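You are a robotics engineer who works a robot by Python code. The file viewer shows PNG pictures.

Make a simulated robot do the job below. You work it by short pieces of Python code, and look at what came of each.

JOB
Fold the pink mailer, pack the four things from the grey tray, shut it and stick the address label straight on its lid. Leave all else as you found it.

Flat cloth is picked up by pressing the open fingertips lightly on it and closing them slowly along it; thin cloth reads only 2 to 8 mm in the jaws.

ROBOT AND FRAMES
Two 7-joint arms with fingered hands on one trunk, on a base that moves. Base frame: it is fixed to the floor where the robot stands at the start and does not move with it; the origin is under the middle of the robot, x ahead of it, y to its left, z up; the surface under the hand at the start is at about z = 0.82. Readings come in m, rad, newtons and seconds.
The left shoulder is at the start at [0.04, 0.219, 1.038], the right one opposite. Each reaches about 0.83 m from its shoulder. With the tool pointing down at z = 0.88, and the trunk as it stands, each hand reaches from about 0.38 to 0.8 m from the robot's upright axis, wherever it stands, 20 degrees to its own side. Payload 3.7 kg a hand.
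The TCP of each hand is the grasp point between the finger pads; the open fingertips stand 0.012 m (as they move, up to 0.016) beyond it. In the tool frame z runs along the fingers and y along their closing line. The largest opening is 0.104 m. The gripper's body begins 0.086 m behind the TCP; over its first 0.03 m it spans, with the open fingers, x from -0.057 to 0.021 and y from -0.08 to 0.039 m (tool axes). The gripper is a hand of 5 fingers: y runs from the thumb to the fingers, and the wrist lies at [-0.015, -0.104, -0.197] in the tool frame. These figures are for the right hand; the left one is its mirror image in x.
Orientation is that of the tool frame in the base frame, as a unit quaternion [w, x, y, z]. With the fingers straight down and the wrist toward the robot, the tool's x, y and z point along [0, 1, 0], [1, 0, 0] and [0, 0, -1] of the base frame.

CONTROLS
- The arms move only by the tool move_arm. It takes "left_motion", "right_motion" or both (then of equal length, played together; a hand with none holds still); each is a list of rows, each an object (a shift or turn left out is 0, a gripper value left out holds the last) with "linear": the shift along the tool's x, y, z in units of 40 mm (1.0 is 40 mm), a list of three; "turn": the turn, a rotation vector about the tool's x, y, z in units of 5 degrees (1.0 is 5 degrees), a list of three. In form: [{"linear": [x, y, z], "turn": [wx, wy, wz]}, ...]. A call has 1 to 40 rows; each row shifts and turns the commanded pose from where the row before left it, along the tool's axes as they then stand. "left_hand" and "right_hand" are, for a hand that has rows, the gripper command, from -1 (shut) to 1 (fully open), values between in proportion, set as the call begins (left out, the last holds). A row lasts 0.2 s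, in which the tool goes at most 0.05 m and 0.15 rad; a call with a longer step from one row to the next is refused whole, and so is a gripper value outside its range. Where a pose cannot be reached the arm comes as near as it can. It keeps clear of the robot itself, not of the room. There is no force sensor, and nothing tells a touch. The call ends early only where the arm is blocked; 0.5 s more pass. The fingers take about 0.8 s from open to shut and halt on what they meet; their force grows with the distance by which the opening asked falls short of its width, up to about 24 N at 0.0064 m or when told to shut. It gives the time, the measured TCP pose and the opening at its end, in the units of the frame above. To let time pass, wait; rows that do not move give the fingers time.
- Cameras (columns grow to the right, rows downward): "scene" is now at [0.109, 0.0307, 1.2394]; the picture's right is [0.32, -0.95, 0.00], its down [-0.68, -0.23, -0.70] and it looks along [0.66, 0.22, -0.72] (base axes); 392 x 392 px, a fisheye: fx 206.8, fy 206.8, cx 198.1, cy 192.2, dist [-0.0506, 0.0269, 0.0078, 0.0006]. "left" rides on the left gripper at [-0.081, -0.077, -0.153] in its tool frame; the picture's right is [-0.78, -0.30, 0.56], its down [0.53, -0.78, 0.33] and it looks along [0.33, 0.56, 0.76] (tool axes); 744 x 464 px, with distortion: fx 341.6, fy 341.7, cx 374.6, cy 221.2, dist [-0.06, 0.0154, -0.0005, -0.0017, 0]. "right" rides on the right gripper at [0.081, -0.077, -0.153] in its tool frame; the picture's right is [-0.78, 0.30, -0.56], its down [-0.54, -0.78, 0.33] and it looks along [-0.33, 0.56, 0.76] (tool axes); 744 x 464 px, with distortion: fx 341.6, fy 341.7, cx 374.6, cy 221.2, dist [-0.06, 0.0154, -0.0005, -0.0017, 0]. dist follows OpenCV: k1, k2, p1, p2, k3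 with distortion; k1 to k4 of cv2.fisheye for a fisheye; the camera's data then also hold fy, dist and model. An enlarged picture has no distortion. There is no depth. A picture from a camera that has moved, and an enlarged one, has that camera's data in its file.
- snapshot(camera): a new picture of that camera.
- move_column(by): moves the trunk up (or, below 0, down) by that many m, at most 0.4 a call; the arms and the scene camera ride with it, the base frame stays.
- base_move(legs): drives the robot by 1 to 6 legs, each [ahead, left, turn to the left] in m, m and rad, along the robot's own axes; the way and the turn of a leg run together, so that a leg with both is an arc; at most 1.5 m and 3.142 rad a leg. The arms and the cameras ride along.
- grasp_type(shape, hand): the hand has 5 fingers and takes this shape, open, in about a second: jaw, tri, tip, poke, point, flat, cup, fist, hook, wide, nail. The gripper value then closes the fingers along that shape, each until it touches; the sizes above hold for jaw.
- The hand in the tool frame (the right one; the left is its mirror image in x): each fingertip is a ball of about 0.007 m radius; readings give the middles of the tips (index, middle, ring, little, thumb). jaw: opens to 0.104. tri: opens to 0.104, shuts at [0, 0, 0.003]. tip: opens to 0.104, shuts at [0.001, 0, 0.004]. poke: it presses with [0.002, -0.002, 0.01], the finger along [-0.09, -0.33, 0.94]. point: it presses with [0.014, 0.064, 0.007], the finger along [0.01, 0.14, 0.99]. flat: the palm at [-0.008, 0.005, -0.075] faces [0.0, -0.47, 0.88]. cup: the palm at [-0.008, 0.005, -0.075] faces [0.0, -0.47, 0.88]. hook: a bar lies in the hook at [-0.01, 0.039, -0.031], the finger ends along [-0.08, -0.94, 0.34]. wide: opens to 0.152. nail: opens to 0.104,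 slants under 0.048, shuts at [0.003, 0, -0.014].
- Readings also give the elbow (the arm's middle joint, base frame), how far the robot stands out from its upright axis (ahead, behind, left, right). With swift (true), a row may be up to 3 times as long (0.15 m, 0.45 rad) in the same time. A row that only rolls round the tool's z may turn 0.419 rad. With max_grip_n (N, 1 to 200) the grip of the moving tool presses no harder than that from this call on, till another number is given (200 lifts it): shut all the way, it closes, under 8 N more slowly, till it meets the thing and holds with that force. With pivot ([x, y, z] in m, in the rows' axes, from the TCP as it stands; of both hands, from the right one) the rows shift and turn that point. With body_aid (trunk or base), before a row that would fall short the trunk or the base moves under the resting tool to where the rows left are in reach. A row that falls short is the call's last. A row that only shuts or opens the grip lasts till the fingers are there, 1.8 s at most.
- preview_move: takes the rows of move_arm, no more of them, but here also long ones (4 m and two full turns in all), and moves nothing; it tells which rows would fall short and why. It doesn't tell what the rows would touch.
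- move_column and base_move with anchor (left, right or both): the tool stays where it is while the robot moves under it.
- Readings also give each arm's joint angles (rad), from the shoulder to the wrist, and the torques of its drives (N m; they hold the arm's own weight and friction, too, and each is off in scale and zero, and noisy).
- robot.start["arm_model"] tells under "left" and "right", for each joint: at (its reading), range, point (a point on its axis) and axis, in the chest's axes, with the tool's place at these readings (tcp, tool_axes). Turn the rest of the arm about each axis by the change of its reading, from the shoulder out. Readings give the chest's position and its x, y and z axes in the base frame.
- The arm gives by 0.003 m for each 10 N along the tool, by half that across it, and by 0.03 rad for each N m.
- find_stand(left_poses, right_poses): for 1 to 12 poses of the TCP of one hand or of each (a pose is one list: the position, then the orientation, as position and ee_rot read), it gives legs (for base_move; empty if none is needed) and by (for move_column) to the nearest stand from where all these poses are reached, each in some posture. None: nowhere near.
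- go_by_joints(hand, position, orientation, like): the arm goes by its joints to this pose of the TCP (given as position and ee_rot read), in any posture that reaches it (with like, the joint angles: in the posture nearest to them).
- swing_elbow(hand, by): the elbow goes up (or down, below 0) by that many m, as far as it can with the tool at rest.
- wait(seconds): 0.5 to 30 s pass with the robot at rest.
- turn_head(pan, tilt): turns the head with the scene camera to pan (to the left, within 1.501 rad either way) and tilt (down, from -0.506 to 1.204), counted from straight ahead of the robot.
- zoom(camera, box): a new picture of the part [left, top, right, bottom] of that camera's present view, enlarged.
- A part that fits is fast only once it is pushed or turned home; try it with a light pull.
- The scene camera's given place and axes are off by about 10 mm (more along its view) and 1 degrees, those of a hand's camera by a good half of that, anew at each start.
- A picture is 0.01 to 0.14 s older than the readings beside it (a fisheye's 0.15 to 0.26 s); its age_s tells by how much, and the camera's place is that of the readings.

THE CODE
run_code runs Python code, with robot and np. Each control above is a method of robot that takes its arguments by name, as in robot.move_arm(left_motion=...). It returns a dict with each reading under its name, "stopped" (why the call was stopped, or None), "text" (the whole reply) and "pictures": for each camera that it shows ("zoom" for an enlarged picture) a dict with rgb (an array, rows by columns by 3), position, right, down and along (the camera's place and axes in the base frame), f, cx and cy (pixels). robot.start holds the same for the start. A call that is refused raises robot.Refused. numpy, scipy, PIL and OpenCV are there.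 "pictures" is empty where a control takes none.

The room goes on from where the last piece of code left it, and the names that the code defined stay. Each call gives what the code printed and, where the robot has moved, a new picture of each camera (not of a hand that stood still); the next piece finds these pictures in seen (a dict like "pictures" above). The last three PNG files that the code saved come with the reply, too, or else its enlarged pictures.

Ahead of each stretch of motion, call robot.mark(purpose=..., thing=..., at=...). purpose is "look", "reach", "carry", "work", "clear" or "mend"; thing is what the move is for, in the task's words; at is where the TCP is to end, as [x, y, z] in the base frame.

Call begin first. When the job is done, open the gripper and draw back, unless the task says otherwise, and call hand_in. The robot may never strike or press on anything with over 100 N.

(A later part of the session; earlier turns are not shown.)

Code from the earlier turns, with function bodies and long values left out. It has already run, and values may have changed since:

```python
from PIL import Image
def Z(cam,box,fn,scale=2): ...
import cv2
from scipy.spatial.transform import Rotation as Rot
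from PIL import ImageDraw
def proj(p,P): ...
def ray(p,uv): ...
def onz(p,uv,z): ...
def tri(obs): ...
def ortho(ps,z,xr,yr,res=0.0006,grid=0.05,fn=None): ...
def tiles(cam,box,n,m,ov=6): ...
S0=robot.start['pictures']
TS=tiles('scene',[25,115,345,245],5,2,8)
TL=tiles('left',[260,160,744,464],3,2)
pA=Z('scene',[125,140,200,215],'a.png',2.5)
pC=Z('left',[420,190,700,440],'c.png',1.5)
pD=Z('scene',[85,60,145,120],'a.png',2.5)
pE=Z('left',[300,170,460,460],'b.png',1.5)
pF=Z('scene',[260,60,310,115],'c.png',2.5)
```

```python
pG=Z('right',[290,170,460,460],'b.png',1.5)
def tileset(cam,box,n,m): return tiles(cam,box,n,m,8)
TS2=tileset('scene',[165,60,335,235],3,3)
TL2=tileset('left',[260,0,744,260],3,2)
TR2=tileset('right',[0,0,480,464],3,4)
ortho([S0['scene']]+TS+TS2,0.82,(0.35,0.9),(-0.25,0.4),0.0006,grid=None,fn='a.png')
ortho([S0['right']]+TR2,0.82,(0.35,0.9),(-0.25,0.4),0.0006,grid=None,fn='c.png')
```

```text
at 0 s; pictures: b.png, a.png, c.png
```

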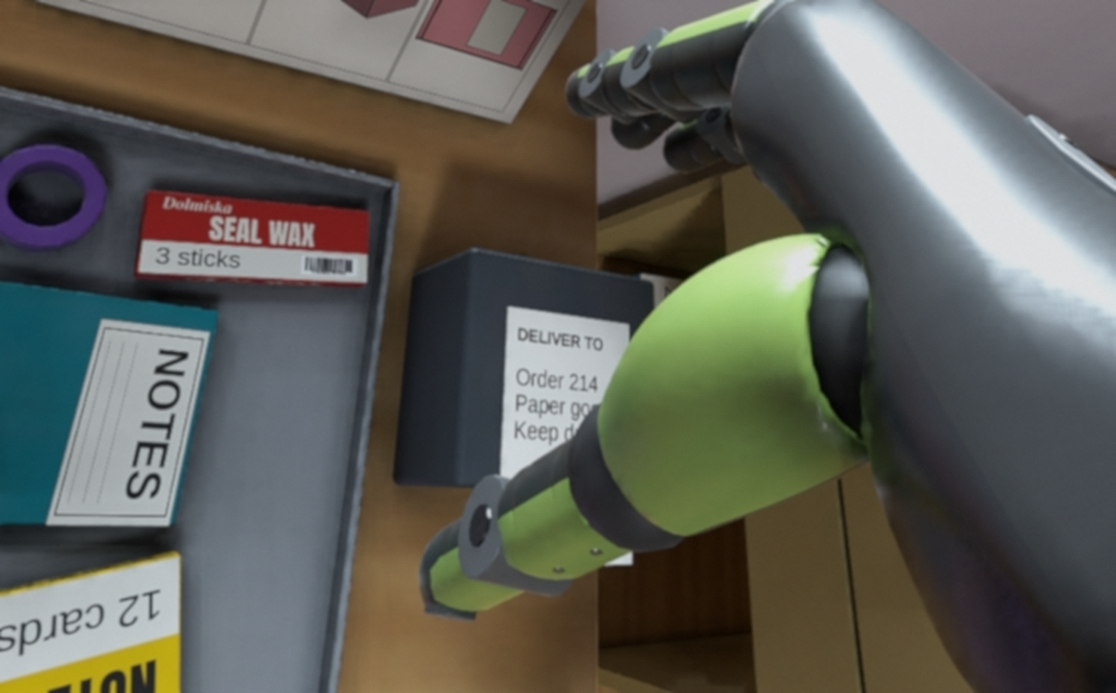

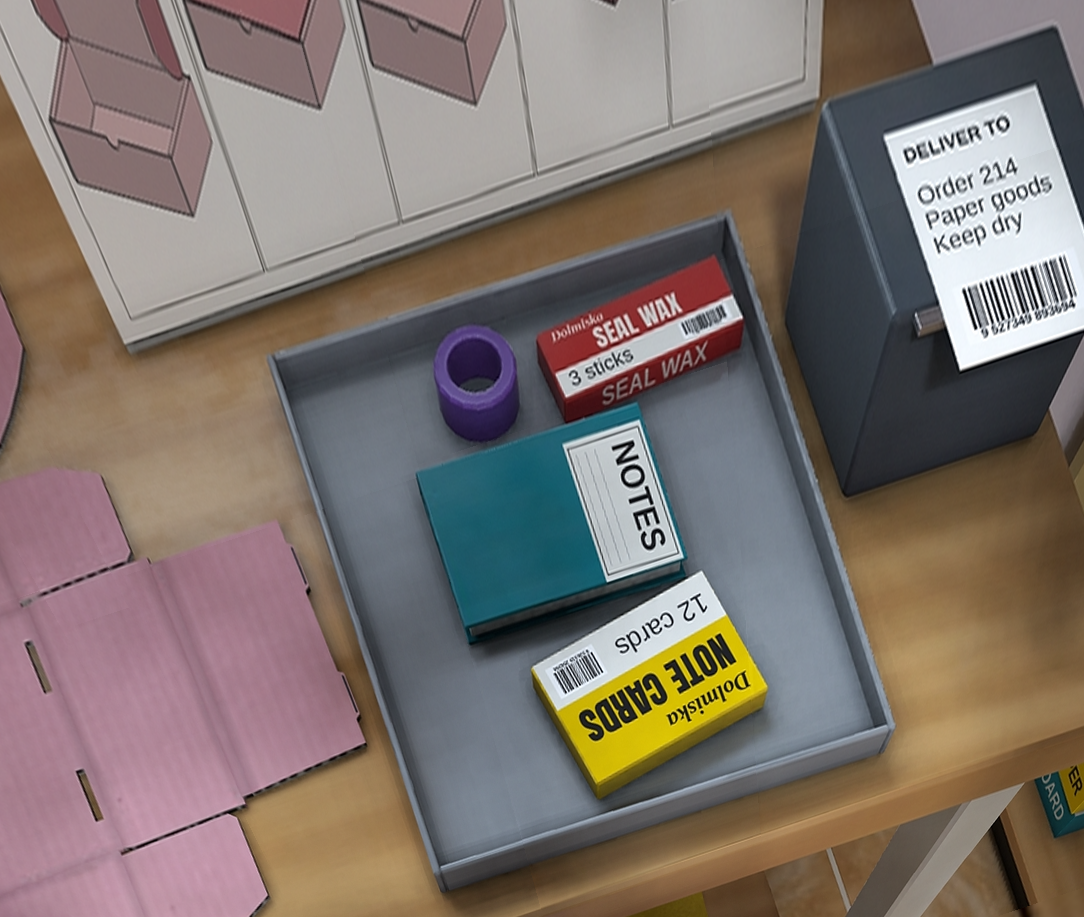

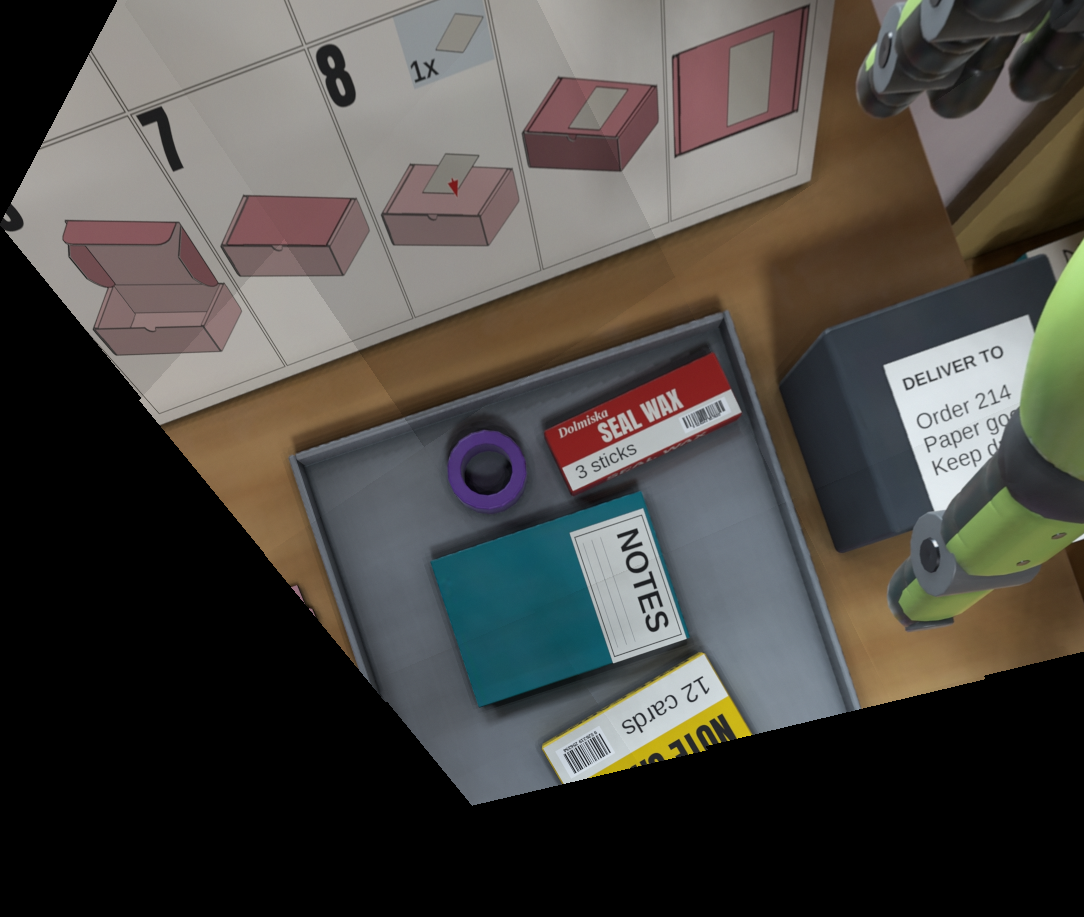

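```python
from scipy.optimize import least_squares
def qR(q): return Rot.from_quat([q[1],q[2],q[3],q[0]]).as_matrix()
def camR(p):
    M=np.stack([p['right'],p['down'],p['along']],1);U,_,V=np.linalg.svd(M);return U@V
CORR={'scene':np.zeros(6),'left':np.zeros(6),'right':np.zeros(6)}
def corr(p,cam,c=None):
    c=CORR[cam] if c is None else c
    R=camR(p);q=dict(p);q['position']=p['position']+R@c[:3];R2=R@Rot.from_rotvec(c[3:]).as_matrix()
    q['right'],q['down'],q['along']=R2[:,0],R2[:,1],R2[:,2];return q
OBS=[] # (cam, campos, R, dir in cam frame, id, sigma)
def addobs(cam,p,uv,pid,sig=0.001):
    d=ray(p,uv);R=camR(p);OBS.append((cam,p['position'].copy(),R,R.T@d,pid,sig))
def addobsP(cam,p,P,pid,sig=0.001):
    d=np.array(P)-p['position'];d/=np.linalg.norm(d);R=camR(p);OBS.append((cam,p['position'].copy(),R,R.T@d,pid,sig))
KNOWN={}
st=robot.start
for h in('left','right'):
    R=qR(st[h+'_ee_rot']);nom=np.array([[0.006,0.059,0.003],[-0.011,0.059,0.004],[-0.028,0.06,0],[-0.043,0.057,-0.019],[0,-0.059,0.002]])
    if h=='left': nom[:,0]*=-1
    for i in range(5): KNOWN[h+str(i)]=np.array(st[h+'_position'])+R@((nom[i]+np.array(st[h+'_fingertips'][i]))/2)
for pid,uv in {'left4':(455,823),'left0':(834,628),'left1':(770,626),'left2':(700,594),'left3':(603,494)}.items(): addobs('scene',pD,np.array(uv)/2.5,pid,0.0025)
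for pid,uv in {'right4':(378,826),'right0':(340,632),'right2':(513,632),'right3':(632,538)}.items(): addobs('scene',pF,np.array(uv)/2.5,pid,0.0025)
for pid,uv in {'left4':(640,600),'left0':(487,91),'left1':(443,126),'left2':(393,153)}.items(): addobs('left',pE,np.array(uv)/1.5,pid,0.006)
for pid,uv in {'right4':(455,578),'right0':(593,92),'right1':(637,124),'right2':(688,148)}.items(): addobs('right',pG,np.array(uv)/1.5,pid,0.006)
AC={'s1a':((147,438),(261,342)),'s1b':((164,438),(269,335)),'s1c':((124,523),(312,390)),'s1d':((143,523),(319,383)),'s2a':((88,667),(400,477)),'s2b':((107,667),(408,470)),'s2c':((62,770),(466,542)),'s2d':((83,770),(474,535)),
'inR':((797,382),(462,54)),'inF':((806,790),(795,244)),'outR':((490,376),(342,178)),'outF':((442,830),(667,422)),'earB':((478,250),(250,126)),'earF1':((403,851),(668,450)),'earF2':((388,839),(651,449)),'lidfl':((452,78),(133,66))}
for k,(a,b) in AC.items():
    addobs('scene',pA,np.array(a)/2.5,k);addobs('left',pC,np.array(b)/1.5,k,0.002)
SR={'nb1':((417,473),(432,561)),'nb2':((468,628),(479,705)),'nl1':((564,443),(571,533)),'nl2':((638,420),(642,509)),'nl3':((682,557),(686,637)),'nl4':((608,581),(614,662)),'wx1':((716,256),(713,352)),'wx2':((538,334),(544,430)),'wx3':((741,318),(741,413)),'wx4':((564,398),(571,493)),'cd1':((702,571),(703,653)),'cd2':((532,668),(542,745)),'lb1':((884,133),(884,366)),'lb2':((1035,85),(1028,316)),'dp1':((845,495),(839,552)),'sh0':((131,318),(161,412)),'sh1':((264,270),(286,365)),'sh2':((399,221),(414,317)),'sh3':((536,175),(542,269)),'sh4':((669,128),(669,222)),'sh5':((806,78),(797,175))}
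o2=lambda a:[0.9-a[1]*0.0006,0.4-a[0]*0.0006,0.82]
for k,(a,b) in SR.items():
    addobsP('scene',S0['scene'],o2(a),k,0.0015);addobsP('right',S0['right'],o2(b),k,0.002)
ortho([S0['left']]+TL+TL2,0.82,(0.35,0.9),(-0.25,0.4),0.0006,grid=None,fn='a.png')
```

```text
at 0 s; pictures: a.png
```

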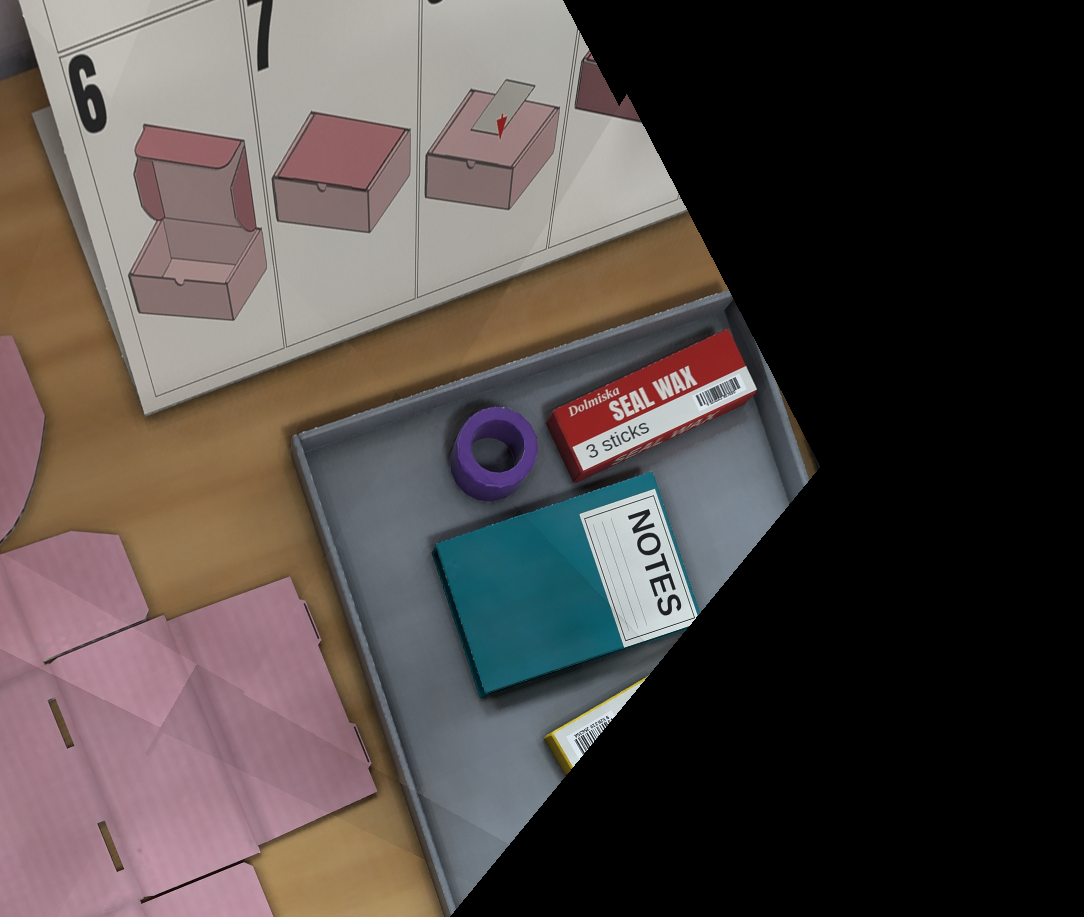

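```python
LL={'nb1':(437,543),'nb2':(486,692),'nl1':(581,515),'nl2':(655,490),'nl4':(625,646),'wx1':(729,329),'wx2':(553,409),'wx3':(757,389),'wx4':(581,472),'cd2':(552,733),'sh0':(156,396),'sh1':(285,347),'sh2':(416,297),'sh3':(548,247)}
for k,a in LL.items(): addobsP('left',S0['left'],o2(a),k,0.0015)
CAMS=['scene','left','right']
PRI={'scene':[.007,.007,.012,.015,.015,.015],'left':[.004,.004,.007,.008,.008,.008],'right':[.004,.004,.007,.008,.008,.008]}
def BA(extra=None):
    ids=sorted({o[4] for o in OBS if o[4] not in KNOWN})
    X0=[]
    for k in ids:
        A=np.zeros((3,3));b=np.zeros(3)
        for o in OBS:
            if o[4]==k:
                d=o[2]@o[3];M=np.eye(3)-np.outer(d,d);A+=M;b+=M@o[1]
        X0.append(np.linalg.solve(A+1e-9*np.eye(3),b))
    ix={k:i for i,k in enumerate(ids)}
    def res(x):
        c={n:x[6*i:6*i+6] for i,n in enumerate(CAMS)};Rc={n:Rot.from_rotvec(c[n][3:]).as_matrix() for n in CAMS};X=x[18:].reshape(-1,3);r=[]
        for cam,p,R,d,k,s in OBS:
            P=KNOWN[k] if k in KNOWN else X[ix[k]]
            v=(R@Rc[cam]).T@(P-p-R@c[cam][:3]);v/=np.linalg.norm(v);r.append((v-d)/s)
        for n in CAMS: r.append(c[n]/PRI[n])
        if extra: r.append(extra({k:X[i] for k,i in ix.items()}))
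        return np.concatenate(r)
    s=least_squares(res,np.concatenate([np.zeros(18),np.ravel(X0)]),loss='soft_l1',f_scale=2,x_scale=0.01)
    for i,n in enumerate(CAMS): CORR[n]=s.x[6*i:6*i+6]
    X=s.x[18:].reshape(-1,3);r=s.fun[:3*len(OBS)].reshape(-1,3)
    cov=np.linalg.inv(s.jac.T@s.jac);sd=np.sqrt(np.diag(cov))
    print('cost',s.cost,[(o[0],o[4],round(float(np.linalg.norm(e)),1)) for o,e in zip(OBS,r) if np.linalg.norm(e)>2])
    return {k:X[i] for k,i in ix.items()},sd
np.set_printoptions(precision=4,suppress=True,linewidth=150)
PT,sd=BA()
print(CORR);print(sd[:21])
for k,v in PT.items(): print(k,v)
```

```text
cost 16.94643370374967 []
{'scene': array([-0.0037,  0.0105,  0.0036, -0.0131,  0.0036, -0.0044]), 'left': array([ 0.0021, -0.0058,  0.0079,  0.001 ,  0.0019,  0.0068]), 'right': array([ 0.0038, -0.0065,  0.002 , -0.0001,  0.0017,  0.0058])}
[0.0023 0.0025 0.0016 0.0057 0.0038 0.0025 0.0012 0.0013 0.0012 0.0047 0.0045 0.0028 0.0012 0.0015 0.0013 0.0059 0.0044 0.0038 0.0018 0.0012 0.0023]
cd1 [ 0.5163 -0.0189  0.8352]
cd2 [0.4625 0.0755 0.8342]
dp1 [ 0.5767 -0.1041  0.8201]
earB [0.584  0.3254 0.8192]
earF1 [0.3881 0.2477 0.8204]
earF2 [0.3903 0.2523 0.8201]
inF [0.4313 0.1731 0.8206]
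inR [0.5586 0.2241 0.8205]
lb1 [ 0.6587 -0.0966  0.8951]
lb2 [ 0.6834 -0.1686  0.8943]
lidfl [0.6536 0.3673 0.8212]
nb1 [0.5714 0.1399 0.8328]
nb2 [0.4864 0.1122 0.8321]
nl1 [0.5866 0.058  0.8342]
nl2 [0.6002 0.0164 0.8345]
nl3 [ 0.5256 -0.0086  0.8338]
nl4 [0.5114 0.0333 0.834 ]
outF [0.3961 0.2426 0.8202]
outR [0.5356 0.2985 0.8205]
s1a [0.4864 0.3678 0.8208]
s1b [0.4871 0.363  0.8216]
s1c [0.4577 0.3564 0.821 ]
s1d [0.459  0.3521 0.8211]
s2a [0.4135 0.339  0.8209]
s2b [0.4146 0.3347 0.8212]
s2c [0.3846 0.3275 0.8209]
s2d [0.3859 0.3233 0.821 ]
sh0 [0.6608 0.3013 0.8278]
sh1 [0.688  0.2264 0.8285]
sh2 [0.716  0.1504 0.8287]
sh3 [0.7444 0.074  0.8281]
sh4 [ 0.7724 -0.0013  0.8272]
sh5 [ 0.7995 -0.0778  0.8281]
wx1 [ 0.6919 -0.0264  0.8338]
wx2 [0.6475 0.0732 0.8333]
wx3 [ 0.6559 -0.041   0.8357]
wx4 [0.6102 0.0581 0.8351]
at 0 s; pictures: none, as the robot has not moved
```

```python
class Fr:
    def __init__(s,o,th):
        s.o=np.array(o,float);s.th=th;s.R=Rot.from_euler('z',th).as_matrix()
    def w(s,P): return np.asarray(P,float)@s.R.T+s.o
    def l(s,P): return (np.asarray(P,float)-s.o)@s.R
def inframe(p,F):
    q=dict(p);q['position']=F.l(p['position'])
    for k in('right','down','along'): q[k]=F.R.T@p[k]
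    return q
TS3=tiles('scene',[25,115,205,240],4,3,6)
d=PT['s1a']-PT['s2c'];print(np.degrees(np.arctan2(d[1],d[0])))
M=Fr([0.395,0.448,0],np.radians(21.6))
ortho([inframe(corr(p,'scene'),M) for p in [S0['scene']]+TS+TS3],0.821,(-0.22,0.42),(-0.34,0.34),0.0006,fn='a.png')
ortho([inframe(corr(p,'left'),M) for p in [S0['left']]+TL],0.821,(-0.22,0.42),(-0.34,0.34),0.0006,fn='b.png')
```

```text
21.593637123317187
at 0 s; pictures: a.png, b.png
```

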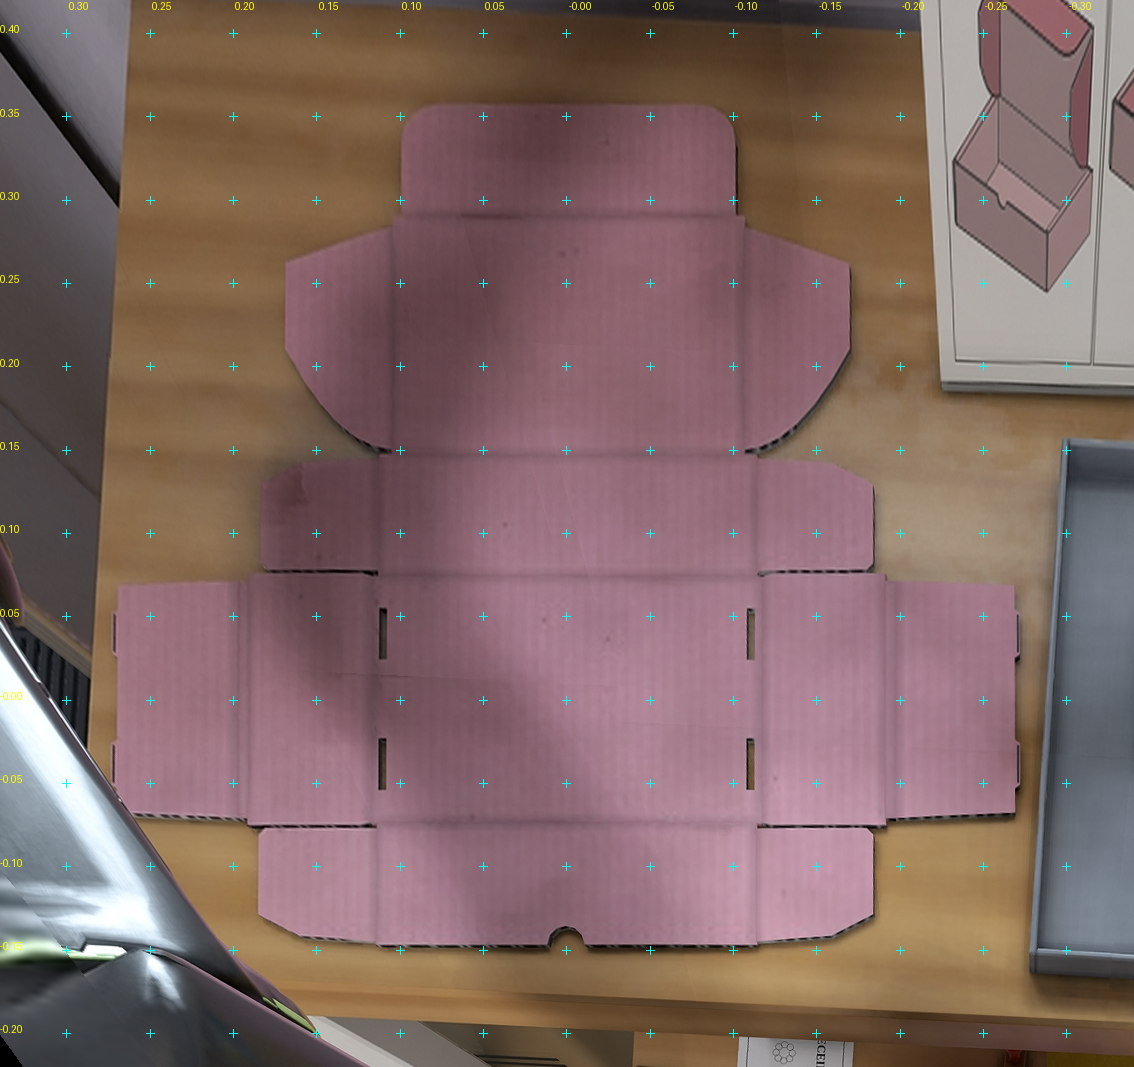

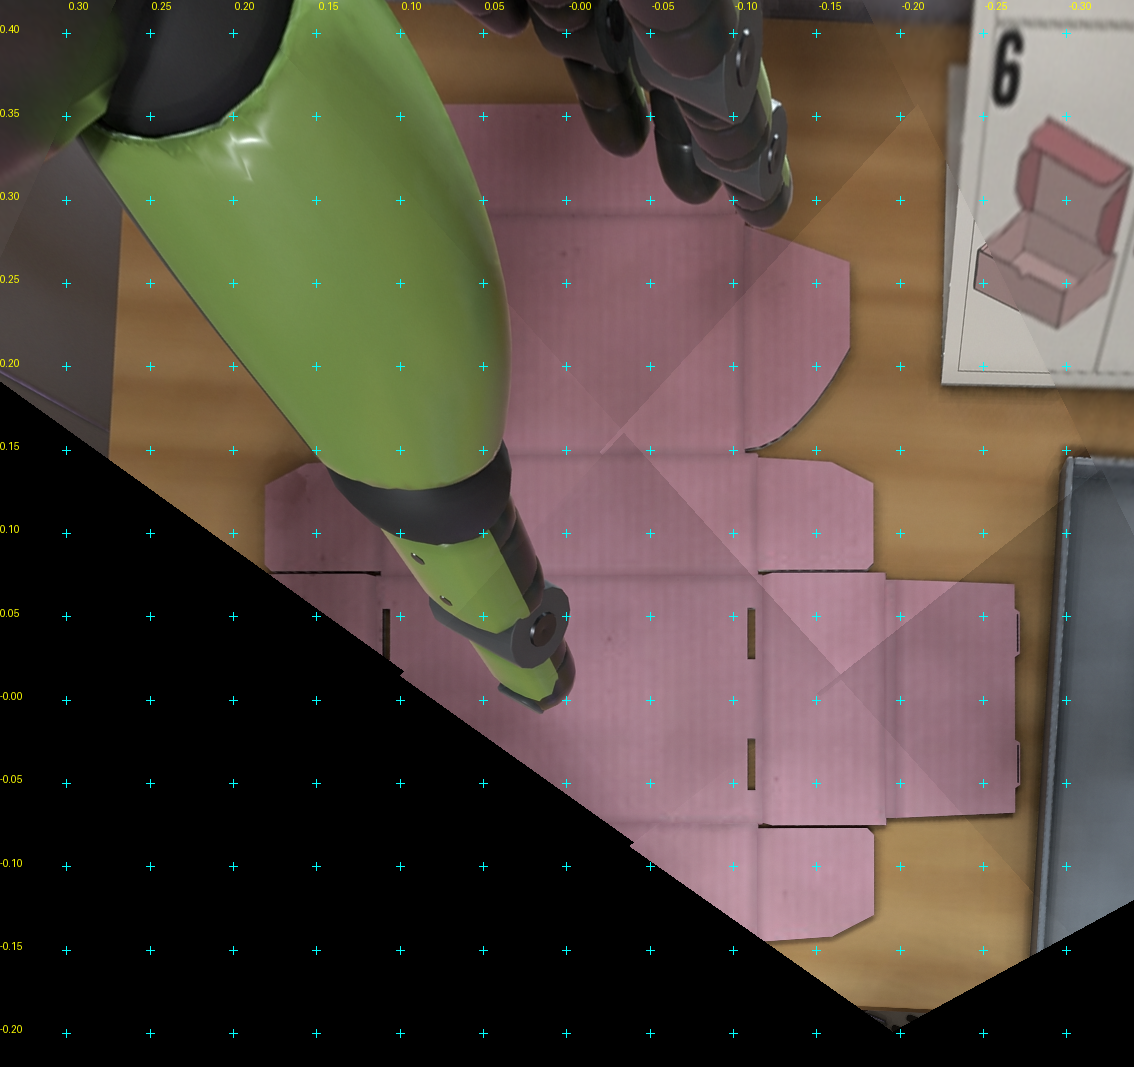

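```python
Image.fromarray(S0['scene']['rgb']).resize((1176,1176),Image.LANCZOS).save('a.png')
Z('scene',[0,60,110,300],'b.png',2.5)
ortho([inframe(corr(p,'scene'),M) for p in [S0['scene']]],0.0,(-0.9,0.6),(-1.2,1.2),0.002,grid=0.2,fn='c.png')
print(M.l([0,0,0]))
```

```text
[-0.5322 -0.2711  0.    ]
at 0 s; pictures: a.png, b.png, c.png
```

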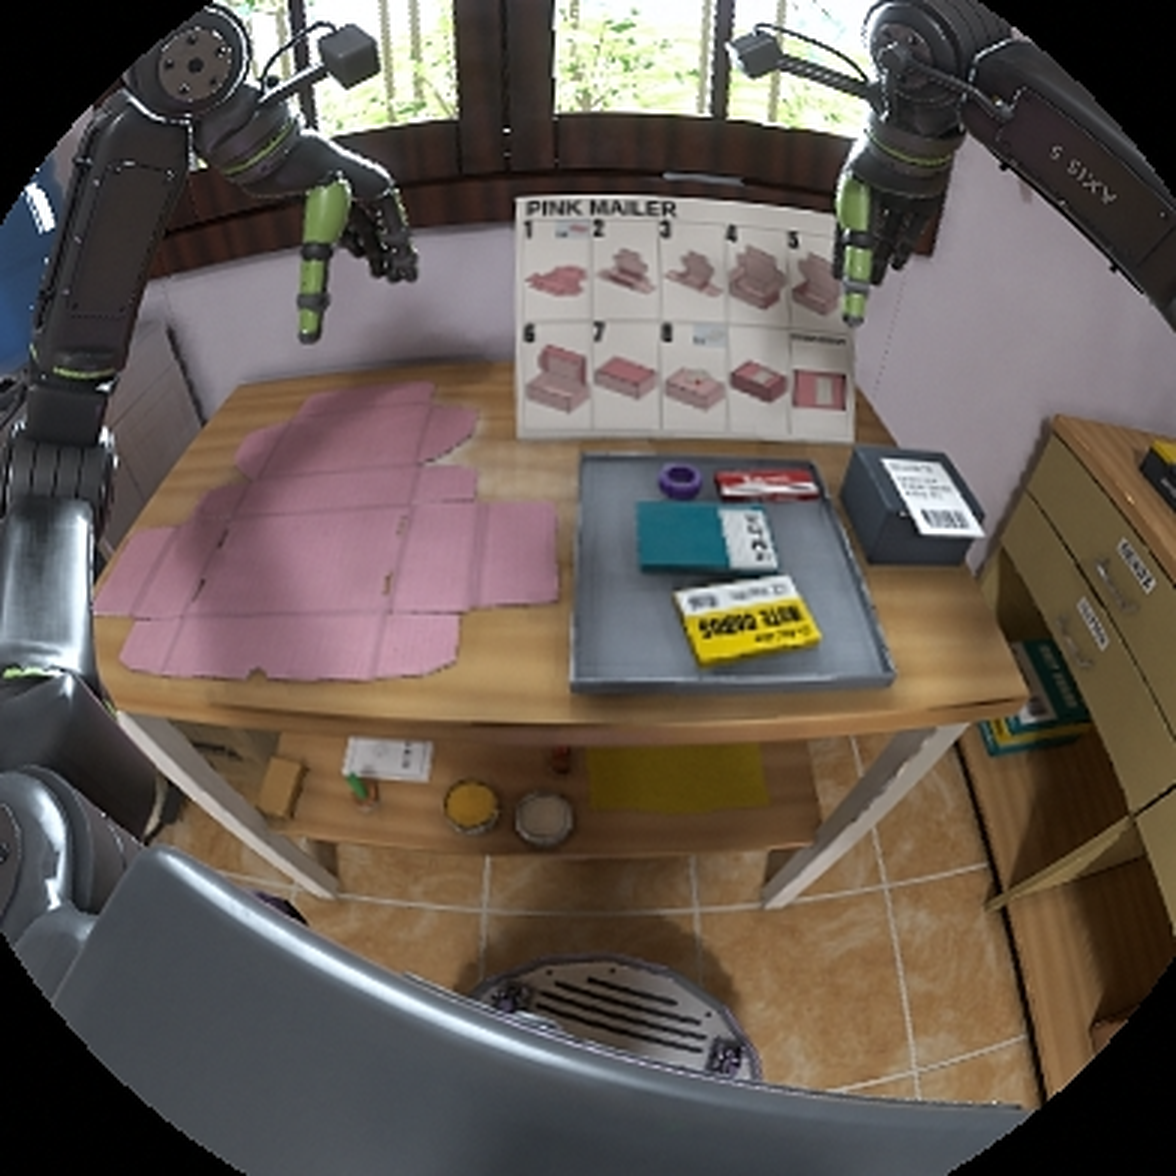

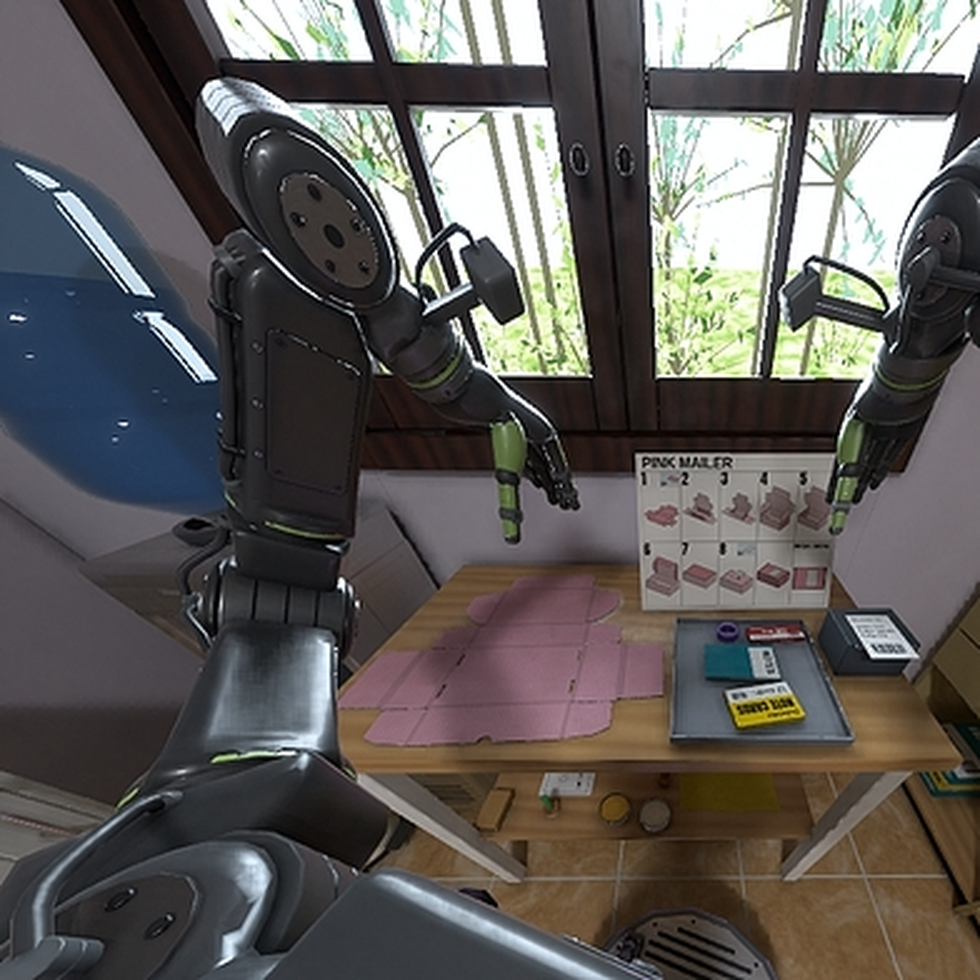

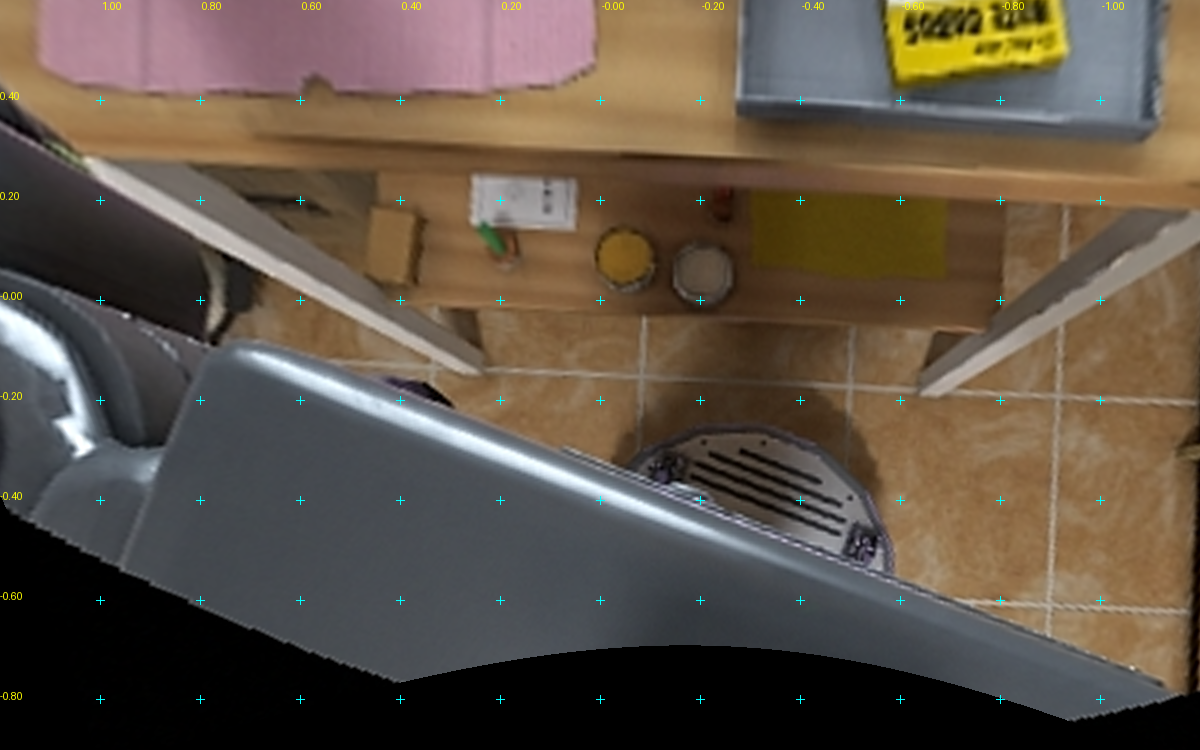

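```python
AM=robot.start['arm_model']
def rotm(a,t):
    a=np.asarray(a,float);a=a/np.linalg.norm(a);K=np.array([[0,-a[2],a[1]],[a[2],0,-a[0]],[-a[1],a[0],0]]);return np.eye(3)+np.sin(t)*K+(1-np.cos(t))*K@K
def FK(h,q,full=False):
    m=AM[h];R=np.eye(3);t=np.zeros(3);pts=[];axs=[]
    for i in range(7):
        p=np.array(m['point'][i]);a=np.array(m['axis'][i]);pts.append(R@p+t);axs.append(R@a)
        Ri=rotm(a,q[i]-m['at'][i]);t=R@(p-Ri@p)+t;R=R@Ri
    P=R@np.array(m['tcp'])+t;Rt=R@np.array(m['tool_axes']).T
    return (P,Rt,np.array(pts),np.array(axs)) if full else (P,Rt)
def IK(h,P,R,q0,it=60):
    q=np.array(q0,float);rg=np.array(AM[h]['range']);mid=rg.mean(1);hw=(rg[:,1]-rg[:,0])/2
    for k in range(it):
        p,Rt,pts,axs=FK(h,q,True);e=np.r_[P-p,0.3*Rot.from_matrix(R@Rt.T).as_rotvec()]
        J=np.r_[np.cross(axs,p-pts).T,0.3*axs.T];Ji=J.T@np.linalg.inv(J@J.T+1e-4*np.eye(6))
        u=(q-mid)/hw;g=-0.15*u**5*(k<it-8)
        dq=Ji@e+(np.eye(7)-Ji@J)@g;dq*=min(1,0.4/max(1e-9,abs(dq).max()));q=np.clip(q+dq,rg[:,0],rg[:,1])
    p,Rt,pts,axs=FK(h,q,True)
    return q,np.linalg.norm(P-p)+0.3*np.linalg.norm(Rot.from_matrix(R@Rt.T).as_rotvec()),np.minimum(q-rg[:,0],rg[:,1]-q),pts
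R0=np.array([[0,1,0],[1,0,0],[0,0,-1.]]).T
def ori(yaw=0,pitch=0,roll=0):
    # yaw about up (deg), pitch>0: fingers lean toward tool +y, roll>0: fingers lean to the hand's left (tool +x)
    return Rot.from_euler('z',yaw,degrees=True).as_matrix()@Rot.from_euler('y',-pitch,degrees=True).as_matrix()@Rot.from_euler('x',roll,degrees=True).as_matrix()@R0
print(ori(0,30,0)[:,2],ori(0,0,20)[:,2])
for h in('left','right'):
    P,Rt,pts,axs=FK(h,AM[h]['at'],True);print(h,[Rt.T@(p-P) for p in pts[4:]],Rt.T@axs[6])
tests=[('left',[0,0.03,0.835],(-45,0,0)),('right',[0,-0.03,0.835],(45,0,0)),('right',[-0.11,0,0.87],(0,40,0)),('right',[-0.11,-0.05,0.87],(30,40,0)),('right',[0.24,-0.14,0.86],(90,35,0)),('left',[0.24,0.14,0.86],(-90,35,0)),('left',[0.0,0.24,0.86],(-90,35,0)),('right',[0.0,-0.24,0.86],(90,35,0)),('right',[0.3,0,0.84],(0,0,0)),('right',[0,-0.115,0.85],(90,0,0)),('left',[0,0.115,0.85],(-90,0,0)),('right',[0.15,-0.5,0.83],(0,0,0)),('right',[0.0,-0.68,0.9],(0,60,0)),('right',[0.0,0,0.9],(0,60,0))]
for d in(0.53,0.48):
  for dz in(0,0.1,0.19):
    print('dist',d,'dz',dz)
    s=''
    for h,P,o in tests:
        Pc=np.array(P)-[-d,0,1.0376+dz];q,e,mg,pts=IK(h,Pc,ori(*o),AM[h]['at'])
        s+=' %s%.2f(j%d)'%('X' if e>0.003 else '',mg.min(),mg.argmin()+1)
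    print(s)
```

```text
[ 0.5    0.    -0.866] [ 0.      0.342  -0.9397]
left [array([ 0.1169, -0.1717, -0.04  ]), array([ 0.0149, -0.1045, -0.1973]), array([ 0.0149, -0.0713, -0.1533])] [ 0.     -0.6018 -0.7986]
right [array([-0.1737, -0.2003, -0.1247]), array([-0.015 , -0.1044, -0.1972]), array([-0.015 , -0.0713, -0.1533])] [0.     0.6018 0.7986]
dist 0.53 dz 0
 0.78(j6) 0.29(j7) 0.20(j4) X0.00(j5) X0.00(j7) X0.38(j6) 0.32(j6) X0.00(j7) X0.33(j2) X0.00(j7) 0.57(j6) X0.00(j7) 0.66(j5) 0.05(j3)
dist 0.53 dz 0.1
 0.87(j2) 0.39(j7) 0.08(j3) X0.00(j5) X0.10(j7) X0.40(j4) 0.32(j6) X0.00(j7) X0.34(j2) X0.00(j7) 0.66(j6) X0.00(j7) X0.00(j1) X0.00(j3)
dist 0.53 dz 0.19
 0.81(j2) 0.47(j7) X0.00(j3) X0.00(j5) X0.11(j7) X0.00(j4) X0.10(j4) X0.00(j7) X0.00(j4) X0.00(j7) 0.74(j6) X0.09(j7) X0.00(j1) X0.00(j3)
dist 0.48 dz 0
 0.63(j4) 0.48(j7) 0.09(j2) X0.00(j4) X0.00(j7) X0.37(j6) 0.39(j6) X0.00(j7) X0.31(j2) X0.00(j7) 0.61(j6) X0.00(j7) 0.59(j7) 0.06(j3)
dist 0.48 dz 0.1
 0.69(j4) 0.58(j7) 0.02(j6) X0.00(j4) X0.00(j7) X0.00(j4) 0.40(j6) X0.00(j7) X0.00(j4) X0.00(j7) 0.70(j6) X0.00(j7) 0.48(j7) X0.00(j3)
dist 0.48 dz 0.19
 0.84(j4) 0.54(j5) X0.00(j3) X0.00(j5) X0.00(j7) X0.00(j4) 0.37(j6) X0.00(j7) X0.00(j4) X0.00(j7) 0.79(j6) X0.00(j7) X0.00(j1) X0.00(j3)
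at 0 s; pictures: none, as the robot has not moved
```

```python
def flip(q):
    q=np.array(q,float).copy();q[4]+=np.pi*(-1 if q[4]>0 else 1);q[5]*=-1;q[6]+=np.pi*(-1 if q[6]>0 else 1);return q
qr=np.array(AM['right']['at']);print(FK('right',qr)[0],FK('right',flip(qr))[0],flip(qr))
ql=np.array(AM['left']['at']);print(FK('left',ql)[0],FK('left',flip(ql))[0],flip(ql))
for d in(0.53,):
  for dz in(0,0.1):
    print('dist',d,'dz',dz)
    for h,P,o in tests:
        Pc=np.array(P)-[-d,0,1.0376+dz];s=f'{h} {P} {o}'
        for q0 in (AM[h]['at'],flip(AM[h]['at'])):
            q,e,mg,pts=IK(h,Pc,ori(*o),q0,100)
            s+='\n      %s%.2f %s el %s'%('X' if e>0.003 else '',mg.min(),np.round(q,2),np.round(pts[3]+[-d,0,1.0376+dz],2))
        print(s)
```

```text
[ 0.5854 -0.0191  0.0493] [ 0.5853 -0.019   0.0494] [ 1.9935  0.1733 -1.4186  1.1132  1.3238 -1.5718  0.9231]
[0.4424 0.3232 0.0487] [0.4424 0.3232 0.0487] [ 1.5305  0.9746 -0.5924  1.8265 -1.8588  2.0125 -2.5393]
dist 0.53 dz 0
left [0, 0.03, 0.835] (-45, 0, 0)
      0.82 [ 1.3   0.51 -1.22  1.66  1.16 -1.18  0.31] el [-0.22  0.36  0.97]
      0.29 [ 1.66  0.55 -1.72  1.66 -1.75  0.86 -2.72] el [-0.21  0.37  1.06]
right [0, -0.03, 0.835] (45, 0, 0)
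      0.29 [ 1.67  0.54 -1.73  1.66 -1.75  0.86 -2.71] el [-0.21 -0.37  1.06]
      0.85 [ 1.38  0.53 -1.34  1.66  1.21 -1.11  0.35] el [-0.21 -0.36  0.99]
right [-0.11, 0, 0.87] (0, 40, 0)
      0.20 [ 2.14 -0.17 -2.3   2.31 -2.47  1.75 -0.45] el [-0.22 -0.15  1.2 ]
      0.00 [ 1.02  0.26 -1.49  2.31 -0.34 -2.    1.34] el [-0.23 -0.28  0.88]
right [-0.11, -0.05, 0.87] (30, 40, 0)
      X0.00 [ 0.26  0.48 -0.54  2.5  -2.86  1.1  -2.7 ] el [-0.4  -0.36  0.77]
      0.02 [ 0.93  0.89 -1.29  2.49 -0.06 -1.06  1.24] el [-0.32 -0.45  0.91]
right [0.24, -0.14, 0.86] (90, 35, 0)
      X0.00 [ 1.46  0.16 -0.51  0.03 -1.38  1.64 -3.  ] el [-0.18 -0.26  1.02]
      X0.40 [ 1.33  0.3  -0.75  0.43  2.05 -1.56 -1.51] el [-0.19 -0.3   0.98]
left [0.24, 0.14, 0.86] (-90, 35, 0)
      X0.38 [ 1.3   0.27 -0.49  0.43  1.77 -1.63 -1.5 ] el [-0.19  0.29  0.97]
      X0.00 [ 1.46  0.17 -0.39  0.03 -1.5   1.64 -3.  ] el [-0.18  0.26  1.02]
left [0.0, 0.24, 0.86] (-90, 35, 0)
      0.32 [ 0.97  0.68 -0.49  0.97  2.08 -1.69 -1.38] el [-0.27  0.41  0.91]
      X0.00 [ 1.19  0.43 -0.19  0.47 -1.53  1.88 -3.  ] el [-0.21  0.35  0.95]
right [0.0, -0.24, 0.86] (90, 35, 0)
      X0.00 [ 1.17  0.43 -0.18  0.52 -1.53  1.88 -3.  ] el [-0.22 -0.35  0.94]
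      0.33 [ 0.98  0.68 -0.51  0.98  2.09 -1.67 -1.37] el [-0.27 -0.41  0.91]
right [0.3, 0, 0.84] (0, 0, 0)
      X0.33 [ 1.54 -0.07 -1.82  0.43 -1.68  0.92 -2.49] el [-0.18 -0.18  1.02]
      X0.33 [ 1.52 -0.07 -1.77  0.43  1.38 -0.94  0.66] el [-0.18 -0.18  1.02]
right [0, -0.115, 0.85] (90, 0, 0)
      X0.00 [ 1.24  0.44 -0.86  1.21 -1.55  1.57 -3.  ] el [-0.21 -0.34  0.95]
      0.62 [ 1.35  0.59 -1.16  1.32  1.81 -1.39 -0.89] el [-0.22 -0.38  0.99]
left [0, 0.115, 0.85] (-90, 0, 0)
      0.60 [ 1.33  0.58 -1.12  1.32  1.79 -1.41 -0.9 ] el [-0.22  0.38  0.98]
      X0.00 [ 1.23  0.45 -0.86  1.21 -1.55  1.57 -3.  ] el [-0.21  0.34  0.95]
right [0.15, -0.5, 0.83] (0, 0, 0)
      X0.00 [ 1.53  0.58 -1.28  0.16 -1.54  0.99 -3.  ] el [-0.22 -0.38  1.03]
      0.10 [ 1.51  0.55 -1.    0.13  1.34 -1.01 -0.53] el [-0.21 -0.37  1.03]
right [0.0, -0.68, 0.9] (0, 60, 0)
      0.62 [ 1.07  1.47 -1.5   0.95 -2.24 -0.74 -2.33] el [-0.44 -0.53  1.01]
      0.92 [ 0.95  1.46 -1.37  0.95  0.87  0.73  0.82] el [-0.45 -0.53  1.01]
right [0.0, 0, 0.9] (0, 60, 0)
      0.05 [ 2.04 -0.17 -2.52  2.   -2.79  1.79 -0.48] el [-0.21 -0.16  1.17]
      0.51 [ 0.65  0.23 -1.09  2.   -0.83 -1.32  1.14] el [-0.3  -0.28  0.79]
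dist 0.53 dz 0.1
left [0, 0.03, 0.835] (-45, 0, 0)
      0.88 [ 1.03  0.48 -1.14  1.6   0.96 -1.09  0.22] el [-0.24  0.35  1.  ]
      0.39 [ 1.56  0.5  -1.91  1.6  -1.91  0.64 -2.61] el [-0.2   0.35  1.13]
right [0, -0.03, 0.835] (45, 0, 0)
      0.40 [ 1.57  0.49 -1.91  1.6  -1.91  0.64 -2.61] el [-0.2  -0.35  1.13]
      0.91 [ 1.15  0.51 -1.33  1.6   1.03 -0.99  0.31] el [-0.23 -0.36  1.03]
right [-0.11, 0, 0.87] (0, 40, 0)
      0.08 [ 1.8  -0.25 -2.49  2.15 -2.66  1.86 -0.38] el [-0.19 -0.13  1.19]
      0.37 [ 0.2   0.18 -1.06  2.15 -0.88 -1.37  0.99] el [-0.42 -0.26  0.83]
right [-0.11, -0.05, 0.87] (30, 40, 0)
      X0.00 [-0.11  0.31 -0.41  2.31 -2.86  0.73 -3.  ] el [-0.51 -0.31  0.83]
      0.21 [ 0.6   0.86 -1.29  2.31 -0.44 -0.85  1.32] el [-0.36 -0.45  0.96]
right [0.24, -0.14, 0.86] (90, 35, 0)
      X0.10 [ 1.17  0.24 -0.51  0.43 -1.34  1.54 -2.9 ] el [-0.2  -0.29  1.03]
      X0.00 [ 1.34  0.16 -0.8   0.03  2.06 -1.61 -1.81] el [-0.18 -0.26  1.08]
left [0.24, 0.14, 0.86] (-90, 35, 0)
      X0.40 [ 1.17  0.26 -0.52  0.43  1.8  -1.57 -1.62] el [-0.2   0.29  1.03]
      X0.00 [ 1.28  0.17 -0.32  0.11 -1.44  1.57 -3.  ] el [-0.19  0.27  1.07]
left [0.0, 0.24, 0.86] (-90, 35, 0)
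      0.31 [ 0.88  0.59 -0.48  0.77  1.99 -1.69 -1.63] el [-0.27  0.39  0.98]
      X0.00 [ 1.17  0.39 -0.27  0.16 -1.54  1.81 -3.  ] el [-0.21  0.33  1.04]
right [0.0, -0.24, 0.86] (90, 35, 0)
      X0.00 [ 1.13  0.4  -0.28  0.24 -1.5   1.79 -3.  ] el [-0.22 -0.34  1.03]
      0.33 [ 0.88  0.59 -0.5   0.78  2.   -1.68 -1.62] el [-0.27 -0.39  0.98]
right [0.3, 0, 0.84] (0, 0, 0)
      X0.33 [ 1.52 -0.07 -2.19  0.52 -1.6   0.6  -2.25] el [-0.18 -0.18  1.11]
      X0.34 [ 1.51 -0.06 -2.17  0.52  1.53 -0.61  0.88] el [-0.18 -0.18  1.11]
right [0, -0.115, 0.85] (90, 0, 0)
      X0.00 [ 1.11  0.44 -0.97  1.12 -1.56  1.4  -3.  ] el [-0.22 -0.34  1.02]
      0.72 [ 1.14  0.56 -1.13  1.27  1.7  -1.29 -1.01] el [-0.23 -0.37  1.03]
left [0, 0.115, 0.85] (-90, 0, 0)
      0.68 [ 1.11  0.55 -1.06  1.27  1.66 -1.32 -1.01] el [-0.24  0.37  1.02]
      X0.00 [ 1.11  0.44 -0.96  1.12 -1.56  1.4  -3.  ] el [-0.22  0.34  1.02]
right [0.15, -0.5, 0.83] (0, 0, 0)
      X0.00 [ 1.28  0.71 -1.29  0.48 -1.54  0.81 -3.  ] el [-0.25 -0.41  1.07]
      X0.01 [ 1.34  0.51 -1.1   0.05  1.58 -0.85 -0.65] el [-0.21 -0.36  1.08]
right [0.0, -0.68, 0.9] (0, 60, 0)
      X0.00 [ 2.97  2.05 -2.57  0.88 -2.86 -0.8  -2.16] el [-0.5  -0.51  1.  ]
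      X0.00 [ 2.97  2.21 -2.57  0.83 -0.65  0.8   1.37] el [-0.51 -0.48  0.96]
right [0.0, 0, 0.9] (0, 60, 0)
      X0.00 [ 1.74 -0.23 -2.57  1.81 -2.86  1.87 -0.44] el [-0.19 -0.14  1.17]
      0.65 [ 0.49  0.25 -1.14  1.81 -1.06 -1.19  1.41] el [-0.34 -0.28  0.87]
at 0 s; pictures: none, as the robot has not moved
```

```python
pH=Z('left',[365,380,465,458],'a.png',1.5);pI=Z('left',[290,170,390,250],'b.png',1.5);pJ=Z('scene',[90,75,150,125],'c.png',2.5)
```

```text
at 0 s; pictures: a.png, b.png, c.png
```

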